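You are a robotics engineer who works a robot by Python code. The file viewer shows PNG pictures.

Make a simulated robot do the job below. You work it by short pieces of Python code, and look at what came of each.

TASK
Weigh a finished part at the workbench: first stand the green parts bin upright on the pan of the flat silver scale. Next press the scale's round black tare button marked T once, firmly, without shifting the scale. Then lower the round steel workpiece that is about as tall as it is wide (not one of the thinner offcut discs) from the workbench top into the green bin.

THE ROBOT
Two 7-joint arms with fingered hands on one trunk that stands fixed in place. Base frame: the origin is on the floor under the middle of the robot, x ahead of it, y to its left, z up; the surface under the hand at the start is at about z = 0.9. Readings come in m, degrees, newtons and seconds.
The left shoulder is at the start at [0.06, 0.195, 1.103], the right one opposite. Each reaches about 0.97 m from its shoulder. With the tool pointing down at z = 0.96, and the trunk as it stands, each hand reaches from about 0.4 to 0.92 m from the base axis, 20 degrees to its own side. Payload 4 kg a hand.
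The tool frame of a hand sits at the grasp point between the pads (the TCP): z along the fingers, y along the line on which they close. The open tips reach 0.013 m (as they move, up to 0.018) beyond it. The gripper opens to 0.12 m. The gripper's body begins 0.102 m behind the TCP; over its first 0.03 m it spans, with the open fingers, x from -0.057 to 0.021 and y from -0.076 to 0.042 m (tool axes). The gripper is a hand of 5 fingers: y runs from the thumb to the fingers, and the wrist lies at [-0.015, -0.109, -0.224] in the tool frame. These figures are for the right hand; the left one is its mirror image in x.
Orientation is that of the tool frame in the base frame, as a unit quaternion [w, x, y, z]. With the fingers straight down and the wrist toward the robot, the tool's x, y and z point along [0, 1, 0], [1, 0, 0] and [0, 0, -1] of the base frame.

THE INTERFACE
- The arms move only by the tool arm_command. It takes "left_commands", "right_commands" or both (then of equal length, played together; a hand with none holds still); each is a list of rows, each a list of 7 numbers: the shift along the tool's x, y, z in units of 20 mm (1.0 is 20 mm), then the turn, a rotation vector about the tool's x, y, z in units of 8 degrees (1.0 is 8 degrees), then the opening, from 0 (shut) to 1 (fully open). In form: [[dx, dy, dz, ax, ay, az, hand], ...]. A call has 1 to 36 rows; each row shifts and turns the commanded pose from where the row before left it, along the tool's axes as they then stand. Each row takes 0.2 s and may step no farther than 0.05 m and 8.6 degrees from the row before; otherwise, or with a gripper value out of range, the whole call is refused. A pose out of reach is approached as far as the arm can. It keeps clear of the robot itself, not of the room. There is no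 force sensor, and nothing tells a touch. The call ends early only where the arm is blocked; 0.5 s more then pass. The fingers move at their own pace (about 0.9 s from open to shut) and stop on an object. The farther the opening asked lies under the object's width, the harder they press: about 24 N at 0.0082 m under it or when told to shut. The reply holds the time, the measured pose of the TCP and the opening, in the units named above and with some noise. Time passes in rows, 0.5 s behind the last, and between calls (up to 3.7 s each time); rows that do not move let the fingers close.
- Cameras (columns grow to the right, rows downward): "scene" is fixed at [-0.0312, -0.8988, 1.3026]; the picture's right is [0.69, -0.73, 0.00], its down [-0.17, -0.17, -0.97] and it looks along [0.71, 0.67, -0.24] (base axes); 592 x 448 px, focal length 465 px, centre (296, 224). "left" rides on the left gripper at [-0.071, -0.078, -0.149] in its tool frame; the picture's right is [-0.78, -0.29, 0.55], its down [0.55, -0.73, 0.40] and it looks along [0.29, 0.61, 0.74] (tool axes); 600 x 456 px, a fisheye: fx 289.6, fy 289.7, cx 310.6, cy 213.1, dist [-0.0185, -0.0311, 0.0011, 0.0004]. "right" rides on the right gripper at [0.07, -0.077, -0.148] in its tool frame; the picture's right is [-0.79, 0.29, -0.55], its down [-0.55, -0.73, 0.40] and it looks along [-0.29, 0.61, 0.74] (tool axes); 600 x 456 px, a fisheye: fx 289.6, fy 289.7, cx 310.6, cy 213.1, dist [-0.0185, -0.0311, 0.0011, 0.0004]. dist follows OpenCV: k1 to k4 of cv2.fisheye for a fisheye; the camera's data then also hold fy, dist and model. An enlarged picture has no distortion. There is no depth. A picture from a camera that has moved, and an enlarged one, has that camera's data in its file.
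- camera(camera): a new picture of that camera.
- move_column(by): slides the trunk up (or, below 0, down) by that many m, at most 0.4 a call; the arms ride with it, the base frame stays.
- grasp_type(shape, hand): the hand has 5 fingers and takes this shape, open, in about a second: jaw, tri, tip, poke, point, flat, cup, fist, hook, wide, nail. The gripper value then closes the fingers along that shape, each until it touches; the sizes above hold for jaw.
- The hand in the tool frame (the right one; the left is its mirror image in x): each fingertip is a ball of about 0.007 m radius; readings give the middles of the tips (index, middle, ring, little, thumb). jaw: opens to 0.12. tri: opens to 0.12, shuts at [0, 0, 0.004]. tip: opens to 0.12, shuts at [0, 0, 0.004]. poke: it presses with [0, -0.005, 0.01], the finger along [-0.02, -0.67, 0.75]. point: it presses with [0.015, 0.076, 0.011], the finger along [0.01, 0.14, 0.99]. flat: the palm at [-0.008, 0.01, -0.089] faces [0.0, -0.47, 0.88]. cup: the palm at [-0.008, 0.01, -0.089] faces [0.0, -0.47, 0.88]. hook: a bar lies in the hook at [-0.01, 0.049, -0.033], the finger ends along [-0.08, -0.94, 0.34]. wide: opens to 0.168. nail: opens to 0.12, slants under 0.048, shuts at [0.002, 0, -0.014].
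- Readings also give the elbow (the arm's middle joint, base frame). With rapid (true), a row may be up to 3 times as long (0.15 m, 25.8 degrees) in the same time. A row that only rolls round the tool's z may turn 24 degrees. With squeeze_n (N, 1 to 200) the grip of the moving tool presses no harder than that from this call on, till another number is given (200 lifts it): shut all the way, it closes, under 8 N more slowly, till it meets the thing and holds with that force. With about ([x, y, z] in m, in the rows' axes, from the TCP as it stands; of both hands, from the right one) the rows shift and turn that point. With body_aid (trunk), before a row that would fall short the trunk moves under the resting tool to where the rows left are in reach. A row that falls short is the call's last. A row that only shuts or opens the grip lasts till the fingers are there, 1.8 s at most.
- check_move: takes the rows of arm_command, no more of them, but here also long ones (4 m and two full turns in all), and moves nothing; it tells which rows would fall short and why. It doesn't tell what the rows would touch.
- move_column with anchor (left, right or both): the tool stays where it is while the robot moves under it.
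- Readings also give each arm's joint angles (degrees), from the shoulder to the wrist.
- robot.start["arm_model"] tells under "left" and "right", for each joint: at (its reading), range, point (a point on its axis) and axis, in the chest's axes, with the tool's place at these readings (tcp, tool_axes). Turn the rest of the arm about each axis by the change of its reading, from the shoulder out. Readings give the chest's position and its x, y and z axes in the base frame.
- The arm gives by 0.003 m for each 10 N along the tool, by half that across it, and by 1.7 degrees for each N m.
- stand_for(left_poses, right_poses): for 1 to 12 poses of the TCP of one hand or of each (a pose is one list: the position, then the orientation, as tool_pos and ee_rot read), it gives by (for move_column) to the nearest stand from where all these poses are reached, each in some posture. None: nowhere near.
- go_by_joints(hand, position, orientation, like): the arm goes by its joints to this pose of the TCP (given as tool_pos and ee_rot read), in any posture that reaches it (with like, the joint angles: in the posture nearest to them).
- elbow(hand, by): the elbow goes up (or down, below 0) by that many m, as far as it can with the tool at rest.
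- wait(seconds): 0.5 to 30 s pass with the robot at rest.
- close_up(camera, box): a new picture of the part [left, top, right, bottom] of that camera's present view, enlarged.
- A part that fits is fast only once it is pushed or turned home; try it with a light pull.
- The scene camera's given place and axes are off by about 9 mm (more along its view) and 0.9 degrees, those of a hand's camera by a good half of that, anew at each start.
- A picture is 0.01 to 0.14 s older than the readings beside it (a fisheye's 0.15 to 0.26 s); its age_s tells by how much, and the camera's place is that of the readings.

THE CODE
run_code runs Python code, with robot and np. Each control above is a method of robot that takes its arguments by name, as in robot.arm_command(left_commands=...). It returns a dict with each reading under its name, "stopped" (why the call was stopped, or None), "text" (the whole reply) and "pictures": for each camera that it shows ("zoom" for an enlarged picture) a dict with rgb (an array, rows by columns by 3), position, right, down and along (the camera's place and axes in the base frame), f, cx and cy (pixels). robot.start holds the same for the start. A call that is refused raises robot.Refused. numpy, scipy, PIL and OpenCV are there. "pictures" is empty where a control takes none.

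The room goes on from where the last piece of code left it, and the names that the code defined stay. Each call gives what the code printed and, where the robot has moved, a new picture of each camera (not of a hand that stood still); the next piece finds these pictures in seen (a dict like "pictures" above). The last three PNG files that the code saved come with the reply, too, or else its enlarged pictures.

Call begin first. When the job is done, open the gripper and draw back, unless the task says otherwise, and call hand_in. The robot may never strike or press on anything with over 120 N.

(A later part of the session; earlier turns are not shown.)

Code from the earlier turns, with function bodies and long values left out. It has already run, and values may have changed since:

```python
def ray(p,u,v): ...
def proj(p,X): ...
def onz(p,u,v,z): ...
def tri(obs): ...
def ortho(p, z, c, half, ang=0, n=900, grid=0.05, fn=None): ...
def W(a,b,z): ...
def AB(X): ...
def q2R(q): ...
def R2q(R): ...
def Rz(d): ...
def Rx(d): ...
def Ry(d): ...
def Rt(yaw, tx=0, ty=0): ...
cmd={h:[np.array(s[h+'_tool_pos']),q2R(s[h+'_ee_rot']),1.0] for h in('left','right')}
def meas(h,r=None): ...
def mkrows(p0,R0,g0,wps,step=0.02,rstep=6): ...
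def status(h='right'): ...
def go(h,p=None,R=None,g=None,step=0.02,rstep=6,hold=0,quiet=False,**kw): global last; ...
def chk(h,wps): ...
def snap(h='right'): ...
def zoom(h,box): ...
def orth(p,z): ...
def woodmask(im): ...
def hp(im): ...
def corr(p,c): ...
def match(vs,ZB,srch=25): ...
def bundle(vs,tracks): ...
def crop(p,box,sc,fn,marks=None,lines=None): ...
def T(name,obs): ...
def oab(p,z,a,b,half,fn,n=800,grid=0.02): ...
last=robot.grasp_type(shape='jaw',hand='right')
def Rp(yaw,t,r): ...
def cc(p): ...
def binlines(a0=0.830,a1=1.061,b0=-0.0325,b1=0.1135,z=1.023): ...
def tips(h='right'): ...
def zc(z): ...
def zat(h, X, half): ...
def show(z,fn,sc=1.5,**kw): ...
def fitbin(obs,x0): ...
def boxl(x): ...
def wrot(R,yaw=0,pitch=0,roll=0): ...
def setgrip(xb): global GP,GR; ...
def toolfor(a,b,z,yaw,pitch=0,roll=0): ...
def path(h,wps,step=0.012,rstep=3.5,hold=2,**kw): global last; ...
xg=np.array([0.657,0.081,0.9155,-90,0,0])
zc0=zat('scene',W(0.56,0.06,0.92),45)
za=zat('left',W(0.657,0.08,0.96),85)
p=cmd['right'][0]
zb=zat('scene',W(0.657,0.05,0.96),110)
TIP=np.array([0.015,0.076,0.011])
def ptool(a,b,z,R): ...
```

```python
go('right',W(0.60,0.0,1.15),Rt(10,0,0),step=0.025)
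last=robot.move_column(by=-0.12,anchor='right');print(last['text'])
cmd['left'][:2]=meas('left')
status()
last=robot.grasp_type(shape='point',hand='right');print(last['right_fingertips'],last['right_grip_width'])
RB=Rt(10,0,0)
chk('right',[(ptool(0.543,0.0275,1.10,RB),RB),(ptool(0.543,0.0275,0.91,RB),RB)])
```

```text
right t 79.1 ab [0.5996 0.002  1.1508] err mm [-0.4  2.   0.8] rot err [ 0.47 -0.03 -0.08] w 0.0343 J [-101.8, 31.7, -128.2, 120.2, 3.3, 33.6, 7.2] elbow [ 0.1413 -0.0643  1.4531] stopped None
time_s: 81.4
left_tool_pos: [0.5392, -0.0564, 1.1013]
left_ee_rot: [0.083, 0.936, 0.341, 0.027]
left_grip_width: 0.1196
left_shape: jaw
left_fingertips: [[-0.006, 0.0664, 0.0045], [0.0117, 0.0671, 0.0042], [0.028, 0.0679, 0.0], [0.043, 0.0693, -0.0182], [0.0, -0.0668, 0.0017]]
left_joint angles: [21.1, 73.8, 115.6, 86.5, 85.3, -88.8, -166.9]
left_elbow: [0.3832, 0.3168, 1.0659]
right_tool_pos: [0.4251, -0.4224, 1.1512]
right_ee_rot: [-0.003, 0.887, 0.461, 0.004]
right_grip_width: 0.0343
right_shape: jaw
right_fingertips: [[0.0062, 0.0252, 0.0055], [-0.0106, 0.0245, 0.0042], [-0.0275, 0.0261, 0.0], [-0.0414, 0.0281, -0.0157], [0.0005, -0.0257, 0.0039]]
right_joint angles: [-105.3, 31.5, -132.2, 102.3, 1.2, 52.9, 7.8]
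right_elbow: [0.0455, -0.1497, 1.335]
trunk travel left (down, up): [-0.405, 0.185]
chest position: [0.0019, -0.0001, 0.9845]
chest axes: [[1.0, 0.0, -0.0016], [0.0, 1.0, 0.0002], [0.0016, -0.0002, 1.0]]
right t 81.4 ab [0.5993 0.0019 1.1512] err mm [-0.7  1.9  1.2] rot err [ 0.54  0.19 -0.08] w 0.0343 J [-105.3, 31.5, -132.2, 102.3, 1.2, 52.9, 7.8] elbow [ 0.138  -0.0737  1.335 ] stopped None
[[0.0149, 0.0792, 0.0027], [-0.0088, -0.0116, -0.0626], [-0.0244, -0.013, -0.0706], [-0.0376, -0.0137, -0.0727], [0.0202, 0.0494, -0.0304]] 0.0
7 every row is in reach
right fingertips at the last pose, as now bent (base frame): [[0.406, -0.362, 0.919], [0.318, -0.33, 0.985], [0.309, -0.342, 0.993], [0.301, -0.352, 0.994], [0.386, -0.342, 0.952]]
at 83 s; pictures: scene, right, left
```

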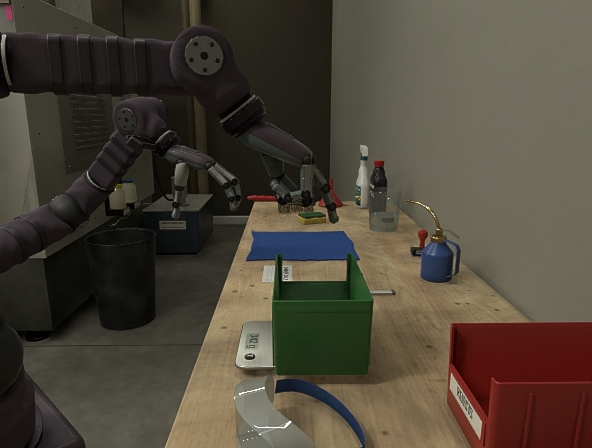

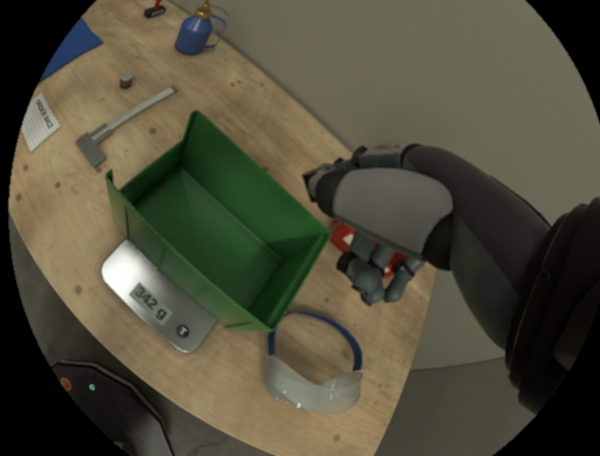

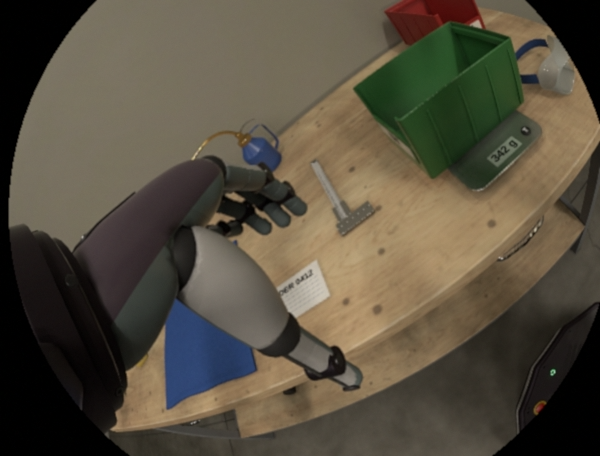

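```python
TIP=np.array([0.0149,0.0792,0.0027])
RB=Rt(5,15,0)
cmd['right'][2]=0.0
chk('right',[(ptool(0.543,0.0275,1.10,RB),RB),(ptool(0.543,0.0275,0.91,RB),RB)])
path('right',[(ptool(0.54,0.0275,1.10,RB),RB),(ptool(0.543,0.0275,1.0,RB),RB)],step=0.02,rstep=5,hold=0)
path('right',[(ptool(0.543,0.0275,0.948,RB),RB)],step=0.01,hold=3)
print(last['right_fingertips'],AB(tips()))
BTN=W(0.543,0.0275,0.919)
za=zat('left',W(0.543,0.0275,0.935),28);zb=zat('scene',W(0.543,0.0275,0.935),50)
show(za,'a.png',marks=[tips()[0],BTN]);show(zb,'b.png',marks=[tips()[0],BTN])
```

```text
7 every row is in reach
right fingertips at the last pose, as now bent (base frame): [[0.404, -0.36, 0.911], [0.335, -0.334, 0.998], [0.326, -0.346, 1.006], [0.317, -0.356, 1.007], [0.393, -0.344, 0.95]]
right t 86.5 ab [0.4658 0.0095 1.0246] err mm [-3.   3.5  1.5] rot err [ 0.23  0.25 -0.01] w 0.1142 J [-100.2, 49.1, -129.5, 124.1, 20.0, 56.9, 1.2] elbow [ 0.0607 -0.0004  1.3   ] stopped None
right t 88.4 ab [0.4656 0.0088 0.9734] err mm [-3.2  2.8  2.3] rot err [ 0.41  0.07 -0.03] w 0.1142 J [-98.4, 48.1, -125.2, 130.8, 22.6, 48.2, 0.2] elbow [0.0696 0.0068 1.3011] stopped None
[[0.0152, 0.0751, 0.0033], [-0.0086, -0.0111, -0.0687], [-0.0243, -0.0132, -0.0754], [-0.0365, -0.0117, -0.0795], [0.0202, 0.0468, -0.0301]] [[ 0.5357  0.0304  0.9508]
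 [ 0.4735  0.0004  1.0426]
 [ 0.4746 -0.0153  1.0495]
 [ 0.4781 -0.0273  1.053 ]
 [ 0.5167  0.0334  0.9905]]
at 88 s; pictures: scene, right, a.png, b.png
```

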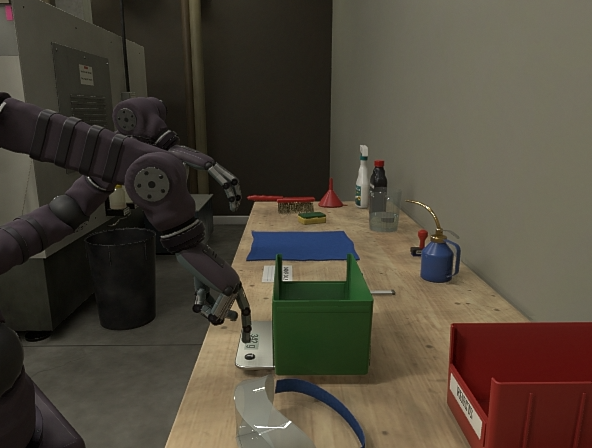

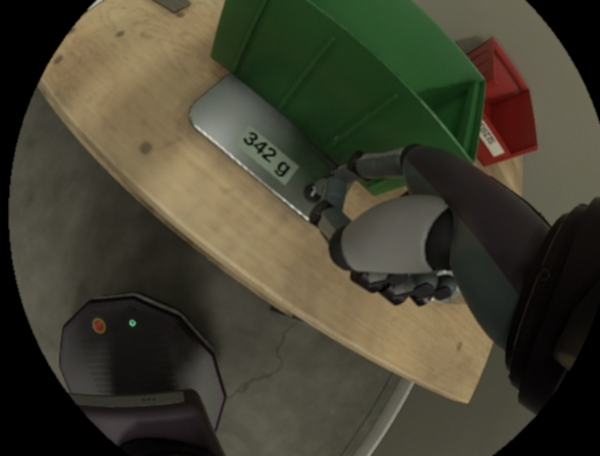

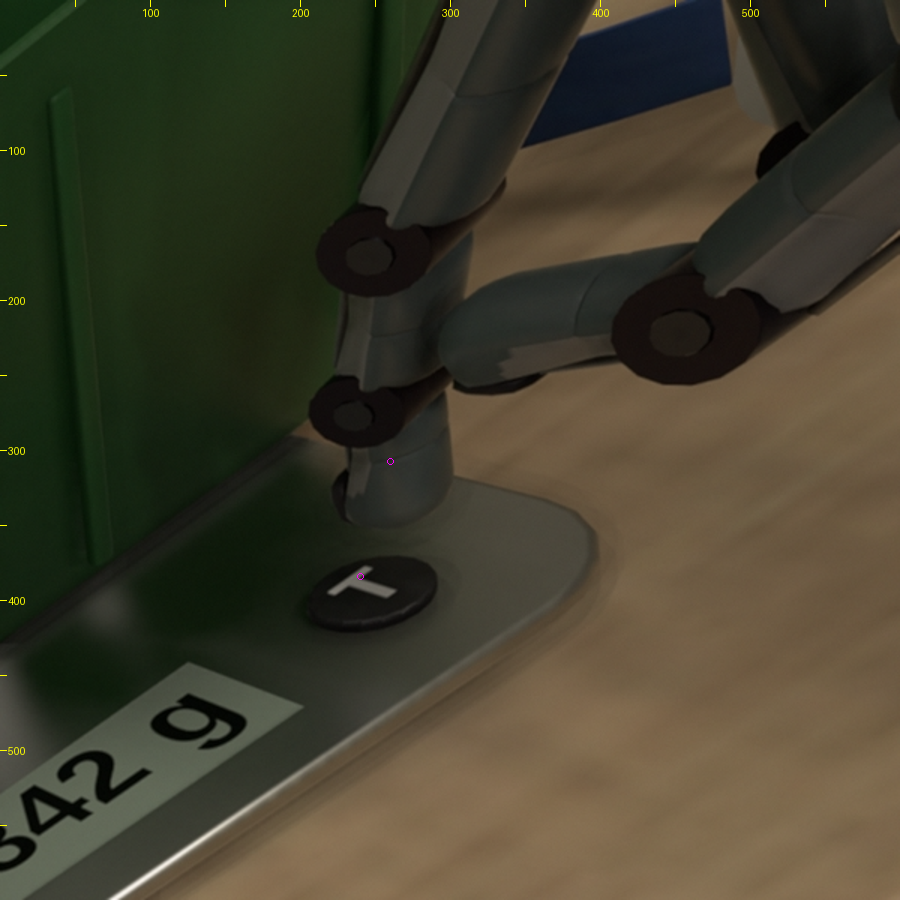

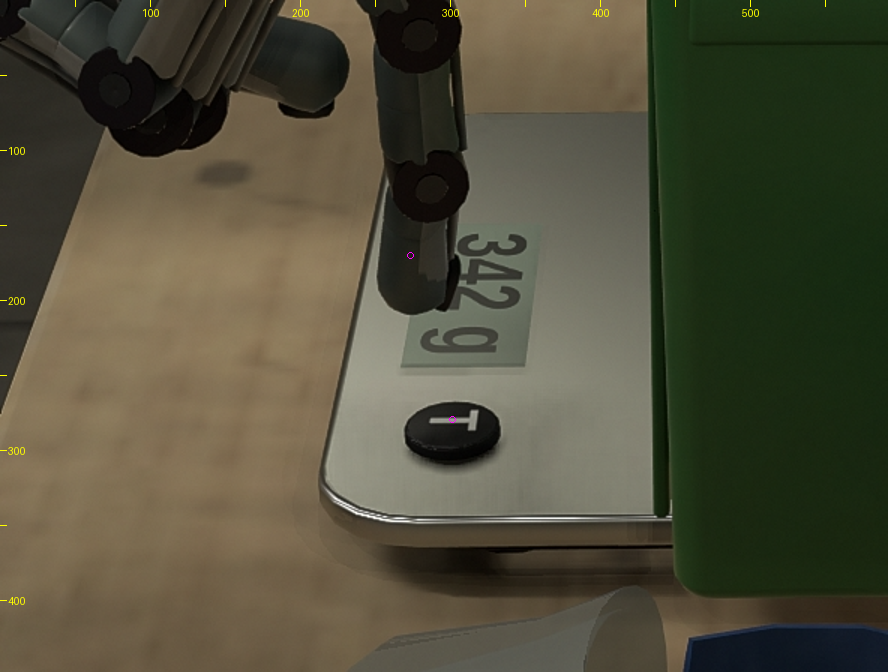

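```python
Xb=T('btn',[(za,371/1.5,590/1.5),(zb,452/1.5,428/1.5)]);Xf=T('tip',[(za,399/1.5,474/1.5),(zb,412/1.5,279/1.5)])
print('diff',AB(Xb-Xf))
d=Xb-Xf+np.array([0,0,0.0075+0.005])
go('right',cmd['right'][0]+d,step=0.005,hold=3)
print(AB(tips()[0]))
za=zat('left',W(0.543,0.0275,0.93),25);zb=zat('scene',W(0.543,0.0275,0.93),50)
show(za,'a.png');show(zb,'b.png')
```

```text
btn [0.542  0.0278 0.9167] [1.1 1.1]
tip [0.5359 0.0289 0.9468] [0.3 0.3]
diff [ 0.0061 -0.0012 -0.03  ]
right t 90.1 ab [0.4721 0.0067 0.955 ] err mm [-2.7  1.8  1.4] rot err [ 0.3   0.11 -0.01] w 0.1142 J [-96.4, 46.4, -123.0, 132.1, 23.0, 44.7, -0.2] elbow [0.0834 0.0043 1.3083] stopped None
[0.5422 0.0282 0.9324]
at 90 s; pictures: scene, right, a.png, b.png
```

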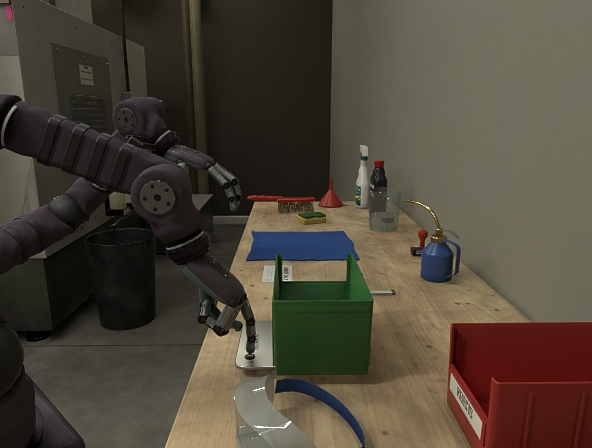

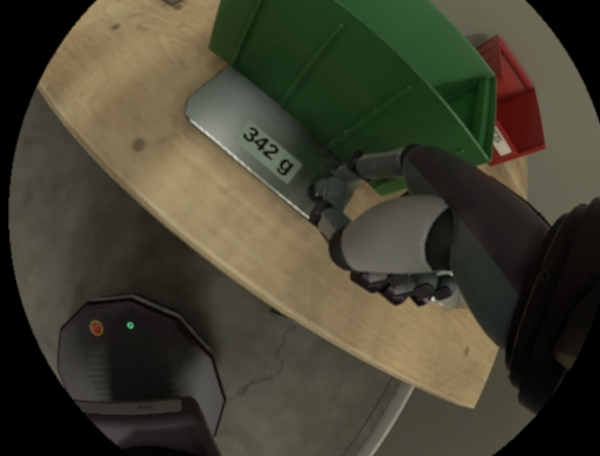

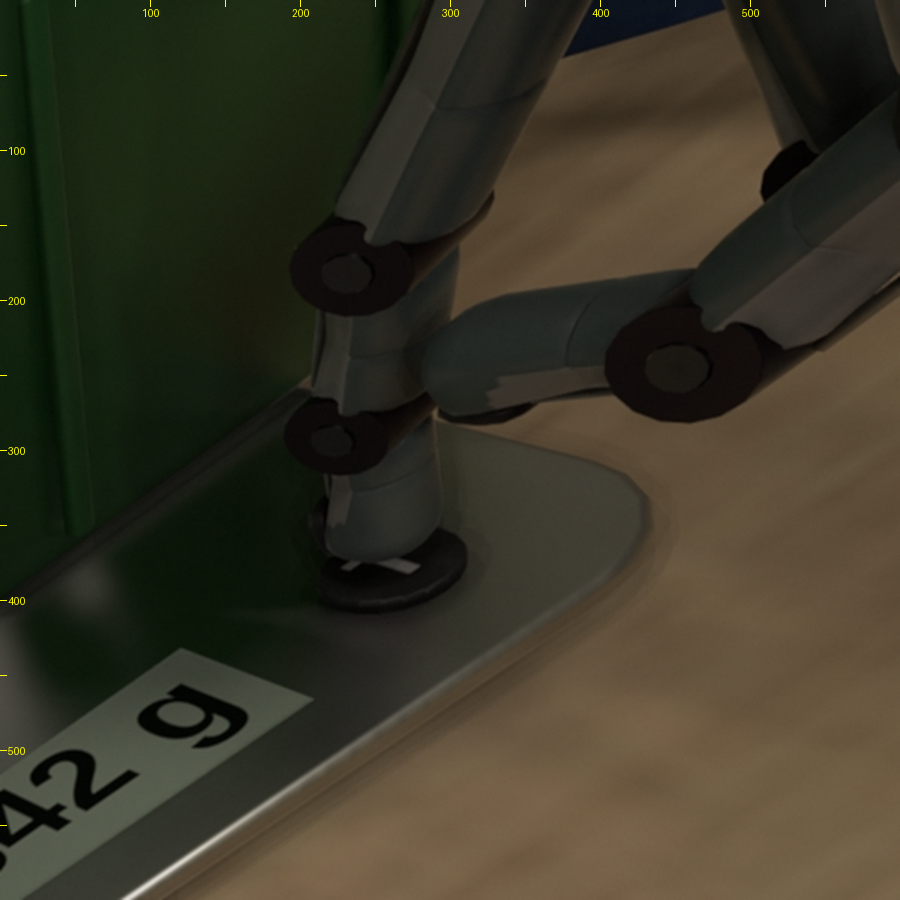

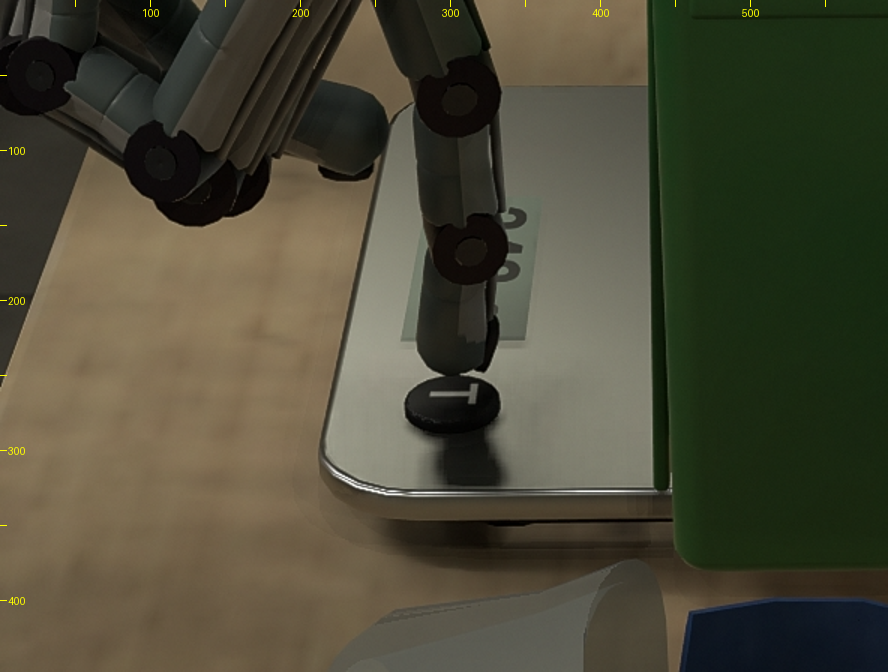

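```python
p0=cmd['right'][0].copy()
go('right',p0+np.array([0,0,-0.0115]),step=0.003)
zb=zat('scene',W(0.543,0.0275,0.93),50)
print(last['right_fingertips'][0],AB(tips()[0]))
go('right',p0+np.array([0,0,0.005]),step=0.006,quiet=True)
go('right',p0+W(-0.005,0,0.05),step=0.015,hold=1)
zb2=zat('scene',W(0.543,0.0275,0.93),50)
show(zb,'a.png');show(zb2,'b.png')
```

```text
right t 91.2 ab [0.4728 0.0095 0.9475] err mm [-2.   4.7  5.4] rot err [ 0.4  -1.03  0.15] w 0.1142 J [-96.2, 46.3, -122.2, 133.3, 23.7, 42.2, -0.5] elbow [0.0834 0.0043 1.3083] stopped None
[0.0142, 0.0732, 0.0043] [0.5413 0.0301 0.9258]
right t 94.0 ab [0.4682 0.0069 1.0058] err mm [-1.6  2.1  2.2] rot err [0.21 0.14 0.1 ] w 0.1142 J [-99.4, 48.5, -128.1, 126.6, 20.7, 53.5, 0.8] elbow [0.068  0.0006 1.303 ] stopped None
at 94 s; pictures: scene, right, a.png, b.png
```

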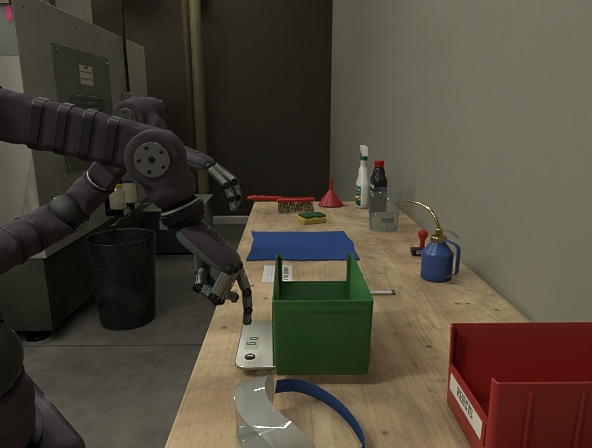

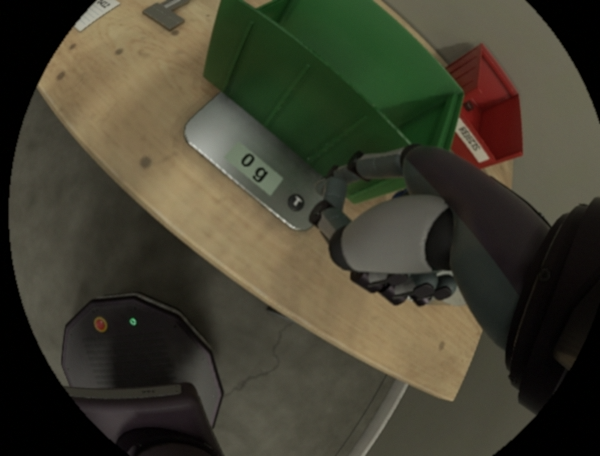

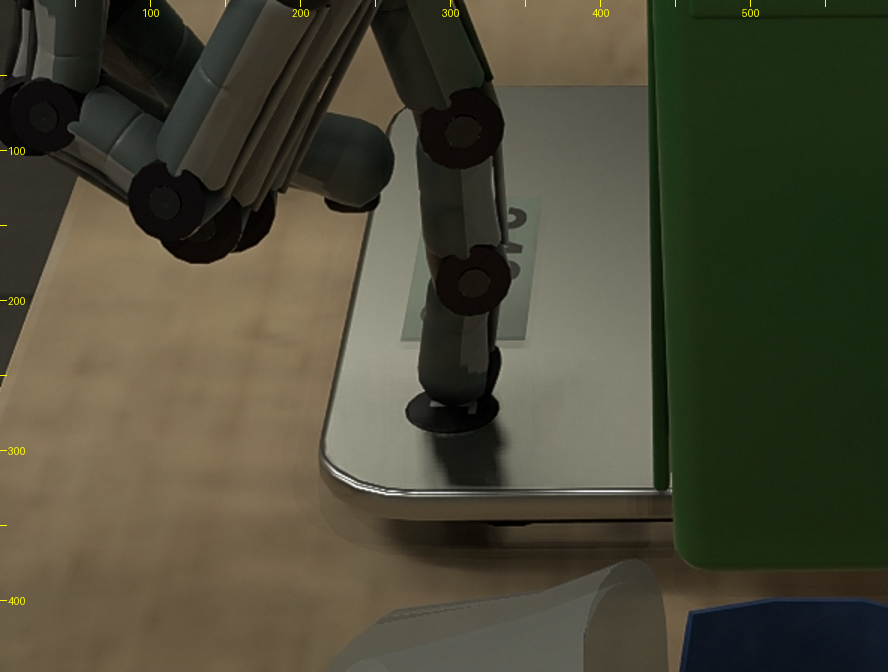

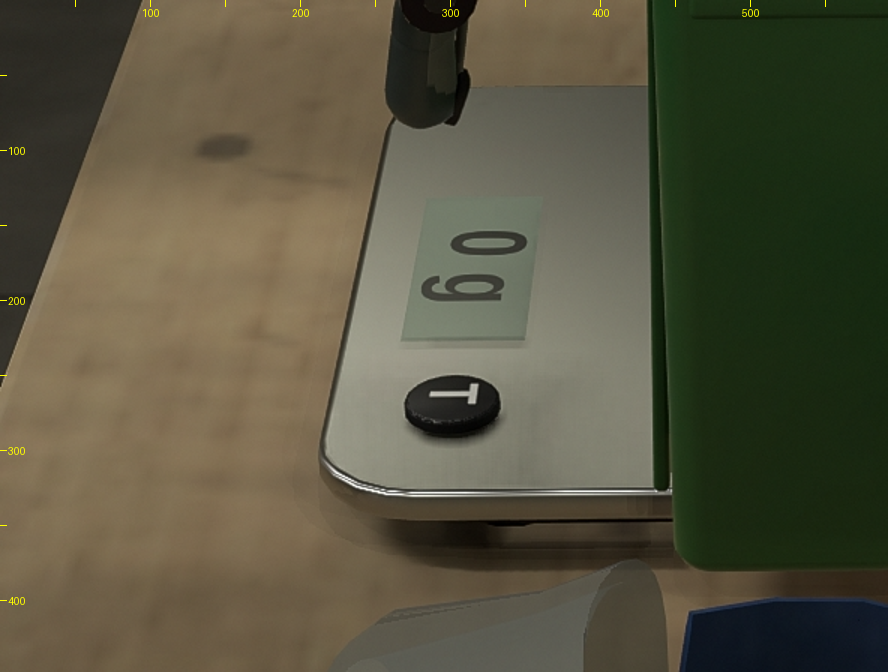

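```python
go('right',W(0.47,0.01,1.12),step=0.025,quiet=True)
go('right',W(0.60,0.05,1.17),Rt(20,0,0),step=0.025)
last=robot.move_column(by=0.12,anchor='right');print(last['stopped'],last['chest position'])
cmd['left'][:2]=meas('left');status()
chk('left',[(W(0.36,0.56,1.22),Rt(5,-10,0))])
go('left',W(0.36,0.56,1.22),Rt(5,-10,0),step=0.03,hold=1)
last=robot.grasp_type(shape='tri',hand='right');cmd['right'][2]=1.0;print(last['right_fingertips'],last['right_grip_width'])
Xp=T('piece top',[(0,233,123),(1,417.5,134),(4,177,102.5),(5,188.5,110.5),(6,40,243),(7,357,273)])
```

```text
right t 97.3 ab [0.5983 0.0535 1.1719] err mm [-1.7  3.5  1.9] rot err [-0.09  0.14 -0.16] w 0.1142 J [-95.1, 32.9, -123.5, 93.7, 12.4, 58.2, -4.2] elbow [ 0.1525 -0.0406  1.3326] stopped None
None [0.0007, 0.0009, 1.1019]
right t 99.6 ab [0.5982 0.053  1.169 ] err mm [-1.8  3.  -1. ] rot err [ 0.02  0.11 -0.16] w 0.1142 J [-94.6, 33.5, -120.4, 112.6, 15.7, 39.3, -7.2] elbow [ 0.1455 -0.0366  1.4483] stopped None
5 left hand would fall short: row 2, 3, 4, 5 (row 2: joint 7 at its end (1 is at the shoulder); short by 0.02 m and 1.0 degrees; another posture of the arm reaches the last pose; with body_aid the robot looks for a place from which the rows are in reach)
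left fingertips at the last pose, as now bent (base frame): [[0.698, 0.092, 1.228], [0.709, 0.105, 1.228], [0.72, 0.118, 1.233], [0.728, 0.131, 1.251], [0.601, 0.182, 1.207]]
left t 101.5 ab [0.4028 0.4095 1.2193] err mm [  42.8 -150.5   -0.7] rot err [-0.2   0.09 -7.03] w 0.1196 J [27.3, 71.6, 115.9, 83.3, 87.8, -87.8, -172.6] elbow [0.0117 0.509  1.1805] stopped None
[[0.0084, 0.0677, 0.0051], [-0.0091, 0.0629, 0.0051], [-0.0247, -0.0098, -0.0658], [-0.0368, -0.011, -0.0734], [0.0002, -0.0629, 0.0034]] 0.1116
piece top [0.7777 0.4132 0.9229] [3.5 1.2 1.5 1.2 2.5 1.1]
at 103 s; pictures: scene, right, left
```

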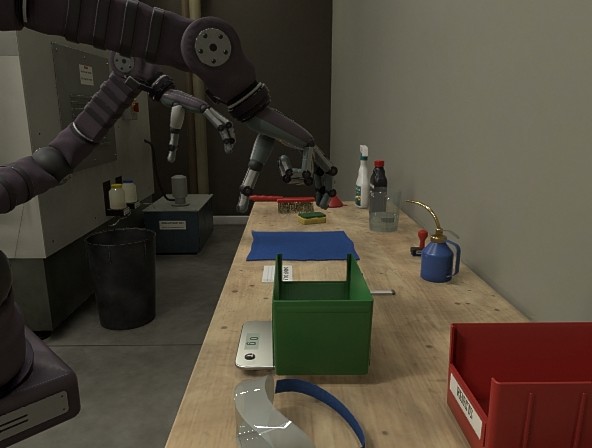

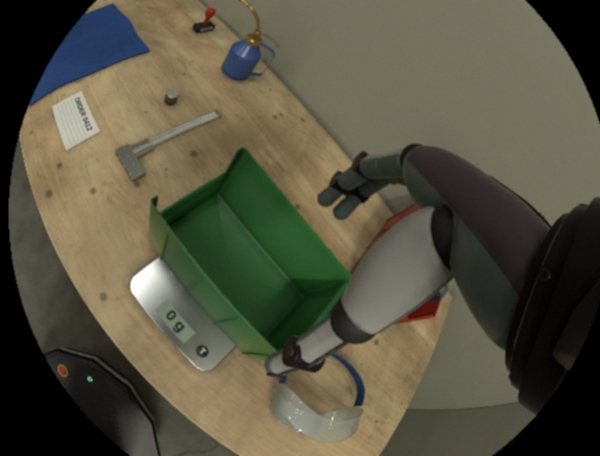

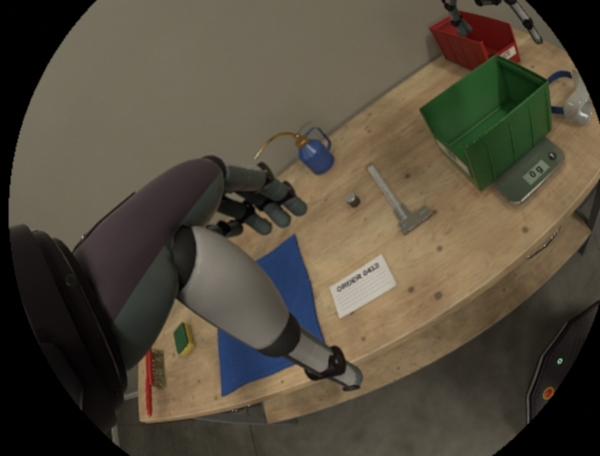

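```python
cmd['left'][:2]=meas('left')
chk('left',[(W(0.39,0.43,1.22),Rt(20,-10,0)),(W(0.36,0.56,1.22),Rt(35,-10,0))])
RW=Rt(40,0,0)
chk('right',[(W(0.70,0.25,1.14),RW),(W(0.778,0.413,1.05),RW),(W(0.778,0.413,0.918),RW),(W(0.778,0.413,1.09),RW),(W(0.64,0.095,1.10),Rt(90)),(W(0.64,0.095,0.93),Rt(90))])
```

```text
6 every row is in reach
left fingertips at the last pose, as now bent (base frame): [[0.715, 0.124, 1.226], [0.718, 0.141, 1.226], [0.721, 0.158, 1.231], [0.721, 0.173, 1.249], [0.586, 0.153, 1.205]]
28 every row is in reach
right fingertips at the last pose, as now bent (base frame): [[0.562, -0.327, 0.926], [0.574, -0.339, 0.926], [0.531, -0.405, 0.997], [0.539, -0.415, 1.005], [0.474, -0.428, 0.93]]
at 103 s; pictures: scene, right
```

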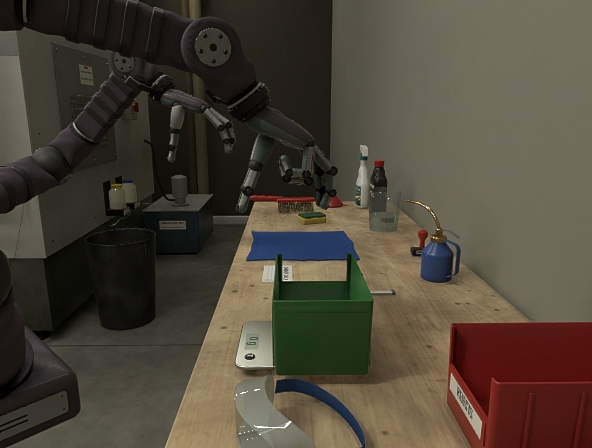

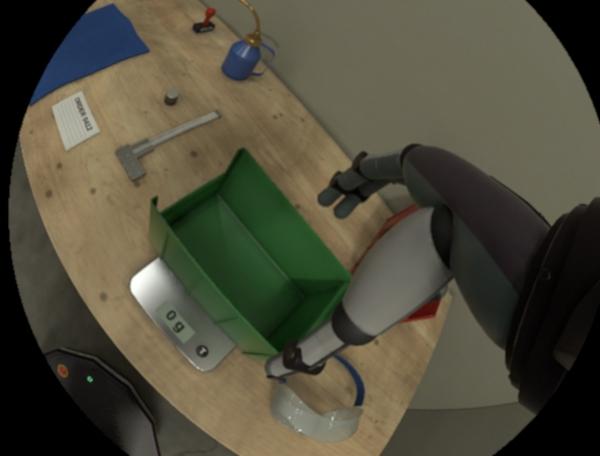

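```python
path('left',[(W(0.39,0.43,1.22),Rt(20,-10,0)),(W(0.36,0.56,1.22),Rt(35,-10,0))],step=0.03,rstep=6,hold=0)
go('right',W(0.70,0.25,1.14),RW,g=0.5,step=0.025,quiet=True)
path('right',[(W(0.778,0.413,1.07),RW),(W(0.78,0.411,0.97),RW)],step=0.02,hold=3)
print(last['right_fingertips'],AB(tips()))
PC=W(0.778,0.413,0.923)
za=zat('left',PC+np.array([0,0,0.02]),32);zr=zat('right',PC+np.array([0,0,0.02]),90)
mk=[*tips()[[0,1,4]],PC]
show(za,'a.png',marks=mk);show(zr,'b.png',marks=mk)
```

```text
left t 105.1 ab [0.3585 0.5602 1.2194] err mm [-1.5  0.2 -0.6] rot err [-0.38 -0.23  0.19] w 0.1196 J [37.2, 63.4, 113.3, 80.7, 74.3, -89.6, -152.8] elbow [-0.0492  0.5155  1.2081] stopped None
right t 112.3 ab [0.7758 0.4158 0.9736] err mm [-4.2  4.8  3.6] rot err [-0.11  0.12  0.06] w 0.0588 J [-16.5, 65.5, -40.8, 42.7, 18.3, 40.7, -2.2] elbow [0.3917 0.1537 1.2405] stopped None
[[0.0089, 0.0374, 0.0049], [-0.0098, 0.0376, 0.0046], [-0.0242, -0.0106, -0.0662], [-0.037, -0.01, -0.0734], [0.0, -0.0383, 0.005]] [[0.7987 0.4467 0.9686]
 [0.8108 0.4325 0.9689]
 [0.7834 0.3906 1.0398]
 [0.7921 0.3812 1.047 ]
 [0.7464 0.3912 0.9687]]
at 112 s; pictures: scene, right, left, a.png, b.png
```

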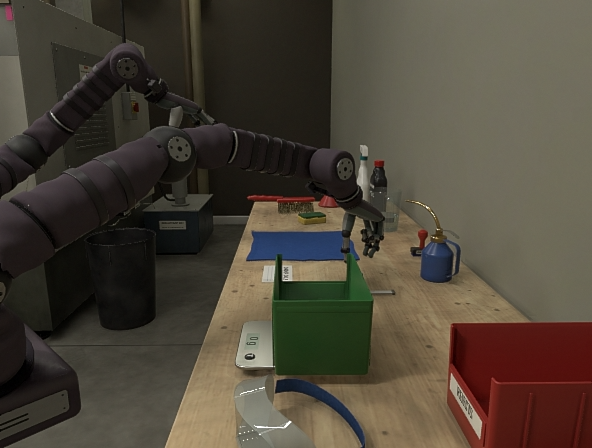

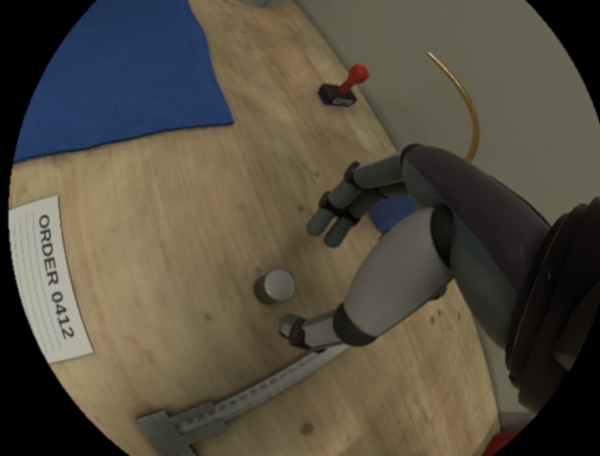

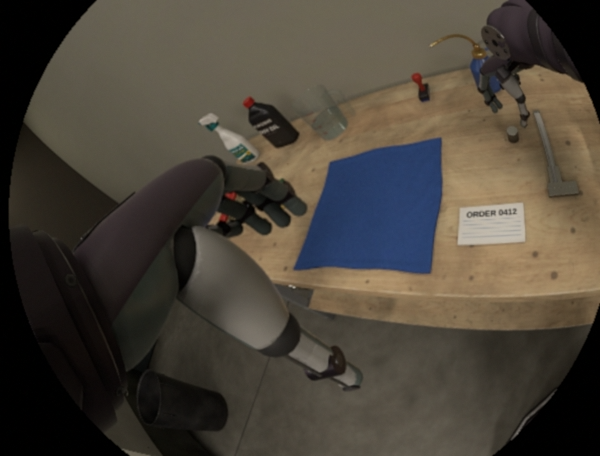

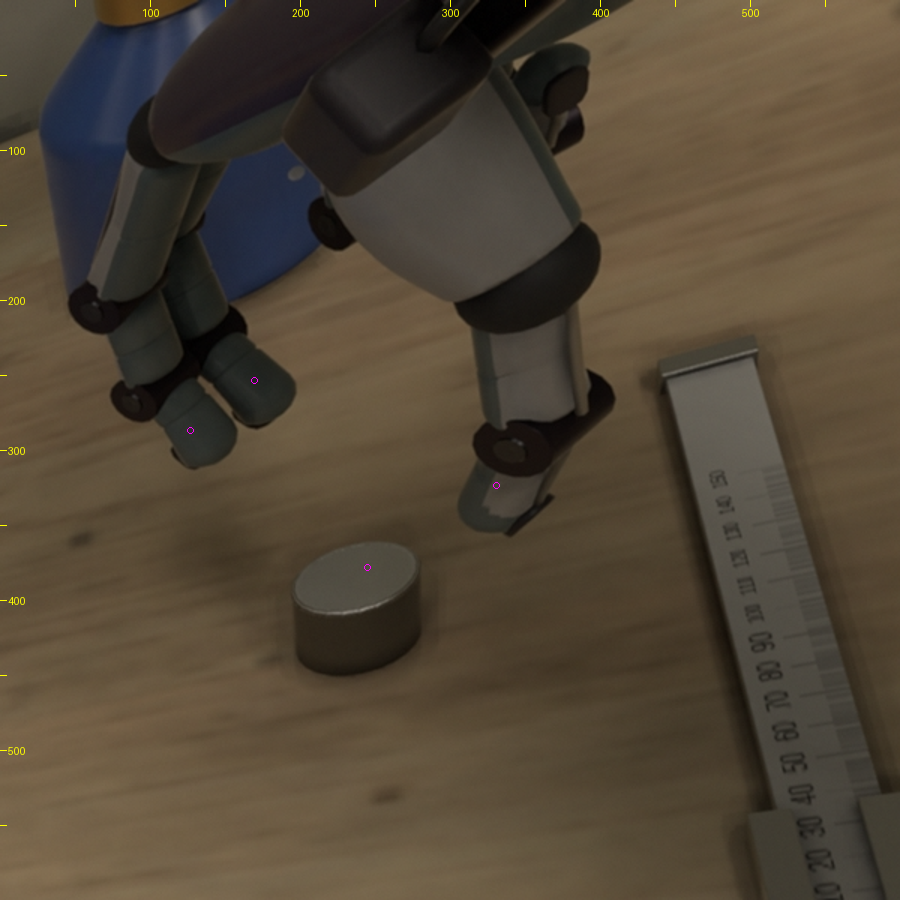

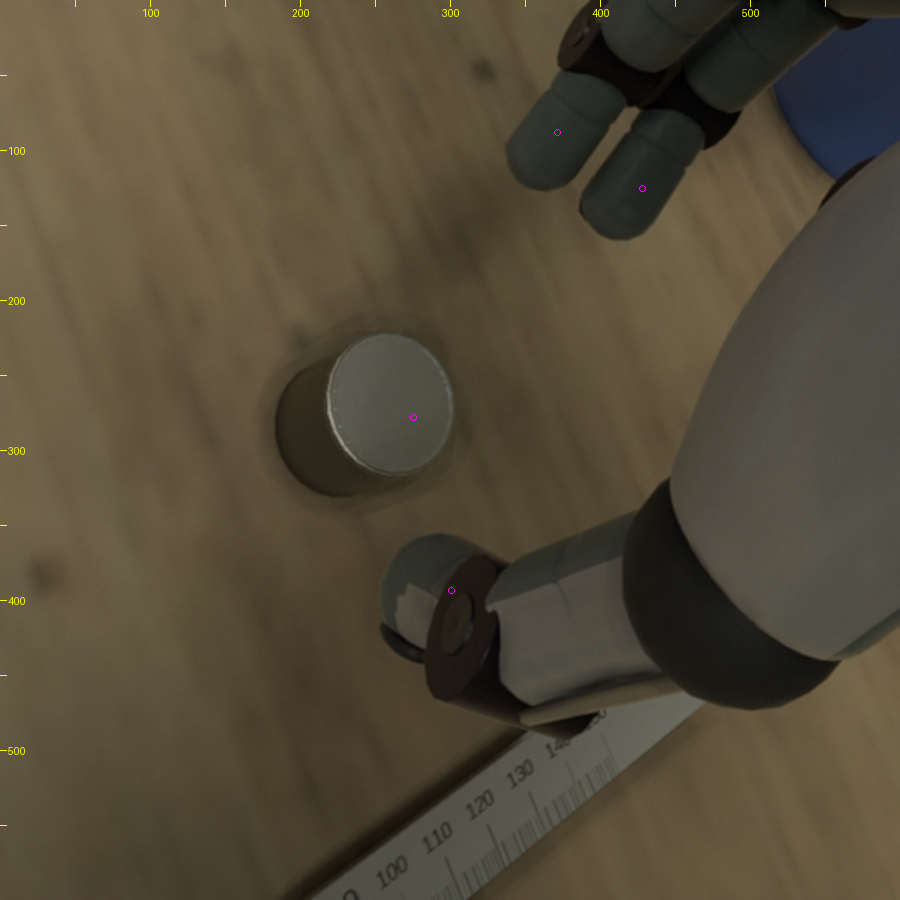

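```python
Xp=T('piece top',[(za,356/1.5,578/1.5),(zr,390/1.5,404/1.5)])
Xi=T('index',[(za,205/1.5,434/1.5),(zr,545/1.5,152/1.5)]);Xm=T('middle',[(za,263/1.5,394/1.5),(zr,620/1.5,201/1.5)]);Xt=T('thumb',[(za,492/1.5,499/1.5),(zr,432/1.5,583/1.5)])
mid=((Xi+Xm)/2+Xt)/2;print('mid',AB(mid),'diff',AB(Xp-mid))
print('dia',130/1.5/za['f']*np.linalg.norm(Xp-za['position']),143/1.5/zr['f']*np.linalg.norm(Xp-zr['position']))
d=Xp-mid+np.array([0,0,-0.0105])
pg=cmd['right'][0]+d
go('right',pg+np.array([0,0,0.025]),step=0.008,quiet=True)
go('right',pg,step=0.006,hold=2)
za=zat('left',PC,28);zr=zat('right',PC,90)
show(za,'a.png');show(zr,'b.png')
```

```text
piece top [0.774  0.4163 0.9239] [0.7 0.7]
index [0.7919 0.4437 0.9714] [0. 0.]
middle [0.8043 0.4314 0.9692] [0.5 0.5]
thumb [0.7464 0.3923 0.9647] [0.5 0.5]
mid [0.7723 0.4149 0.9675] diff [ 0.0018  0.0014 -0.0436]
dia 0.04940528626239518 0.026821123466705118
right t 115.0 ab [0.7782 0.4172 0.9188] err mm [-3.5  4.8  2.9] rot err [-0.1   0.23  0.06] w 0.0588 J [-14.9, 68.9, -39.4, 44.2, 18.9, 35.5, -2.8] elbow [0.3971 0.1564 1.2168] stopped None
at 115 s; pictures: scene, right, a.png, b.png
```

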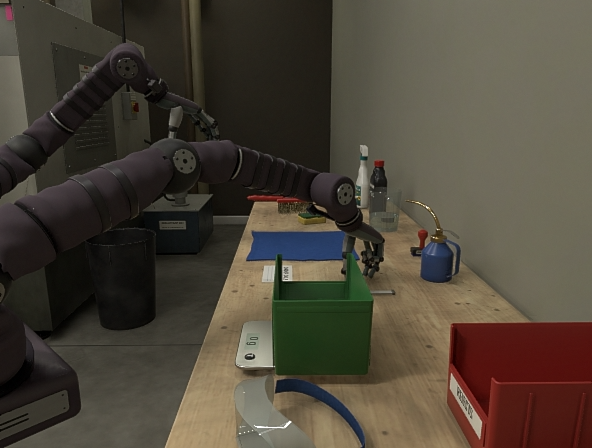

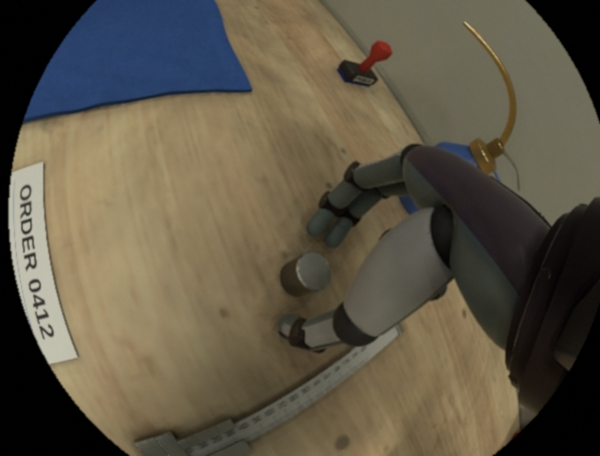

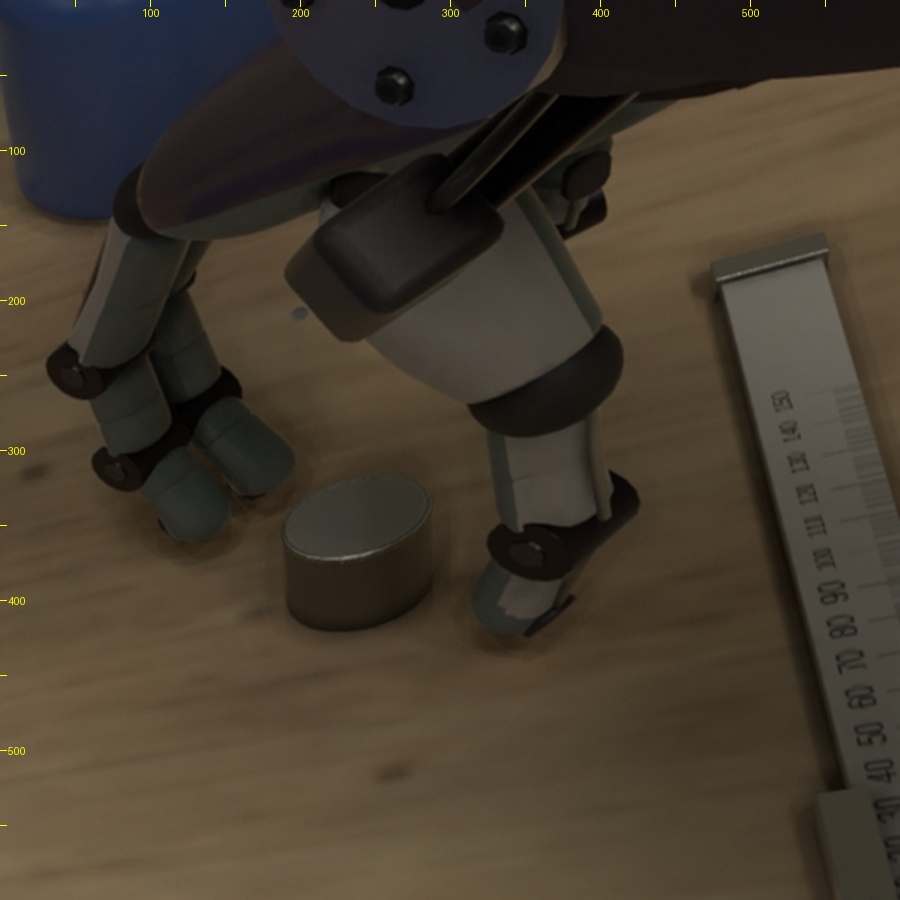

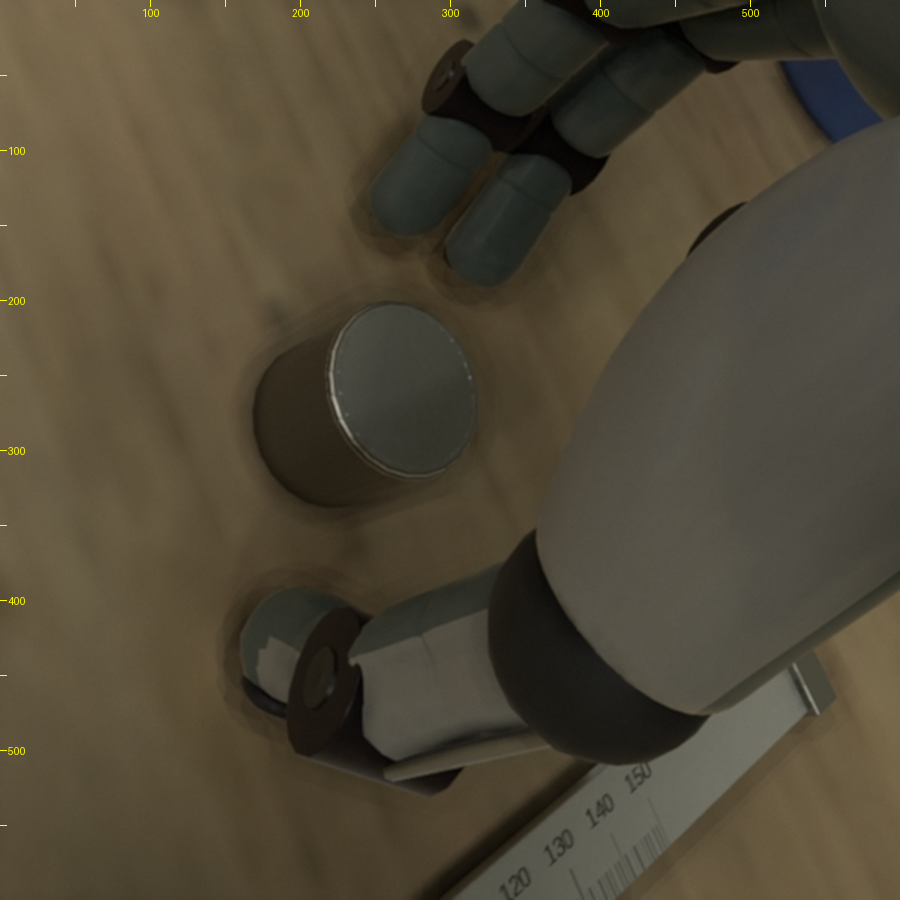

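```python
go('right',g=0.33,hold=1,quiet=True,squeeze_n=12)
go('right',g=0.0,hold=4,squeeze_n=12)
print(last['right_fingertips'])
zgrasp=meas('right')[0][2]
go('right',pg+np.array([0,0,0.03]),step=0.006,hold=2)
print(last['right_fingertips'])
za=zat('left',PC+np.array([0,0,0.02]),28);zr=zat('right',meas('right')[0],90)
show(za,'a.png');show(zr,'b.png')
```

```text
right t 118.6 ab [0.7781 0.4171 0.9192] err mm [-3.7  4.7  3.3] rot err [-0.11  0.12  0.06] w 0.0195 J [-14.8, 69.0, -39.3, 44.0, 18.8, 35.6, -2.8] elbow [0.397  0.1606 1.2192] stopped None
[[0.0087, 0.0172, 0.0037], [-0.0087, 0.0143, 0.0042], [-0.0243, -0.0072, -0.0771], [-0.0382, -0.008, -0.0829], [0.0007, -0.0191, 0.0038]]
right t 120.2 ab [0.7789 0.418  0.9489] err mm [-2.9  5.6  3. ] rot err [-0.1   0.23  0.06] w 0.0178 J [-15.4, 67.1, -39.6, 42.8, 17.7, 38.6, -2.0] elbow [0.397  0.1555 1.2246] stopped None
[[0.0095, 0.0169, 0.0045], [-0.0087, 0.0136, 0.0048], [-0.0246, -0.0061, -0.0776], [-0.0371, -0.0069, -0.0837], [0.0004, -0.0175, 0.0039]]
at 120 s; pictures: scene, right, a.png, b.png
```

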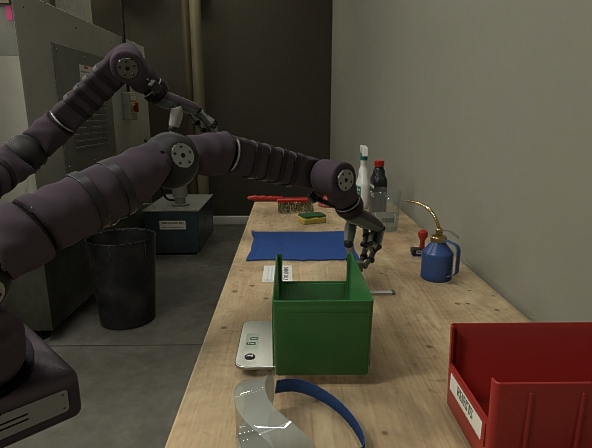

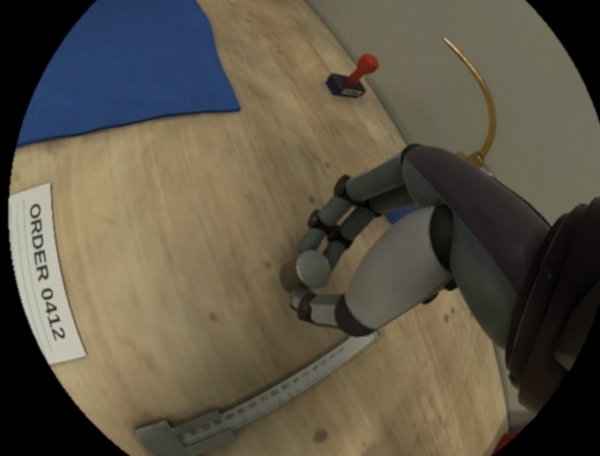

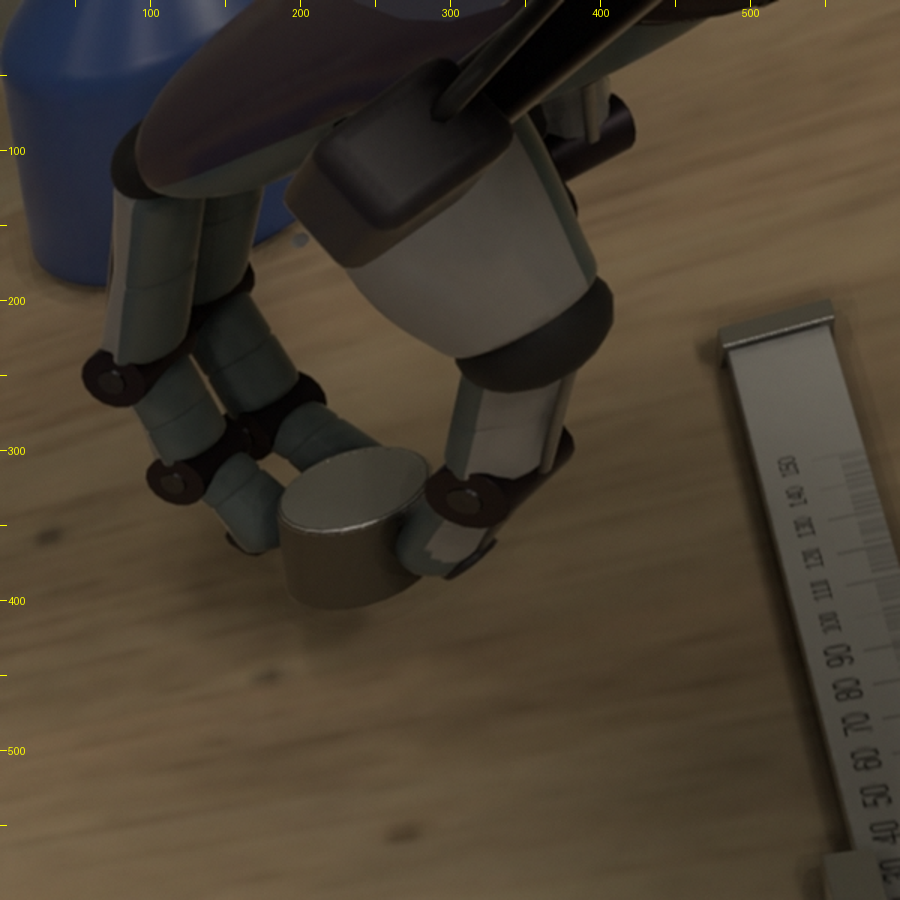

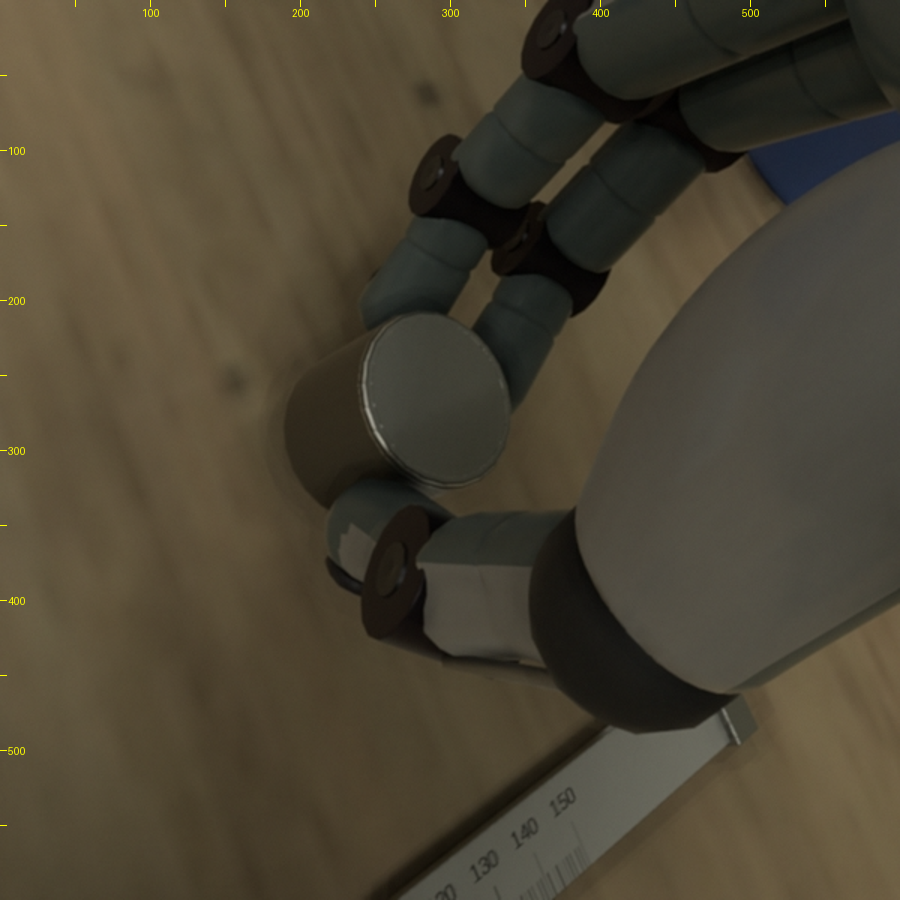

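```python
RP=Rt(85)
path('right',[(W(0.775,0.405,1.10),RW),(W(0.68,0.20,1.105),Rt(65)),(W(0.645,0.09,1.10),RP)],step=0.018,rstep=4,hold=1)
print(last['right_fingertips'])
path('left',[(W(0.39,0.43,1.22),Rt(20,-10,0)),(W(0.42,0.38,1.23),Rt(2,-10,0))],step=0.03,rstep=6,hold=2)
za=zat('left',W(0.657,0.08,1.03),95);show(za,'a.png',lines=boxl(xg))
pr=snap();crop(cc(pr),[0,0,600,456],1.6,'b.png',lines=boxl(xg),marks=[W(0.645,0.09,0.918)])
```

```text
right t 126.5 ab [0.6426 0.0942 1.1016] err mm [-2.4  4.2  1.6] rot err [0.22 0.08 0.2 ] w 0.0175 J [-16.3, 7.5, -37.1, 93.7, 22.5, 57.5, -73.1] elbow [ 0.3193 -0.1261  1.428 ] stopped None
[[0.0095, 0.0169, 0.0045], [-0.009, 0.0125, 0.0046], [-0.0246, -0.0061, -0.0776], [-0.0371, -0.0069, -0.0837], [0.0004, -0.0175, 0.0039]]
left t 129.6 ab [0.4214 0.3804 1.2289] err mm [ 1.4  0.4 -1.1] rot err [ 0.23 -0.1   0.13] w 0.1196 J [23.4, 69.5, 113.7, 84.0, 84.8, -87.7, -164.8] elbow [0.0267 0.4989 1.1983] stopped None
at 130 s; pictures: scene, right, left, a.png, b.png
```

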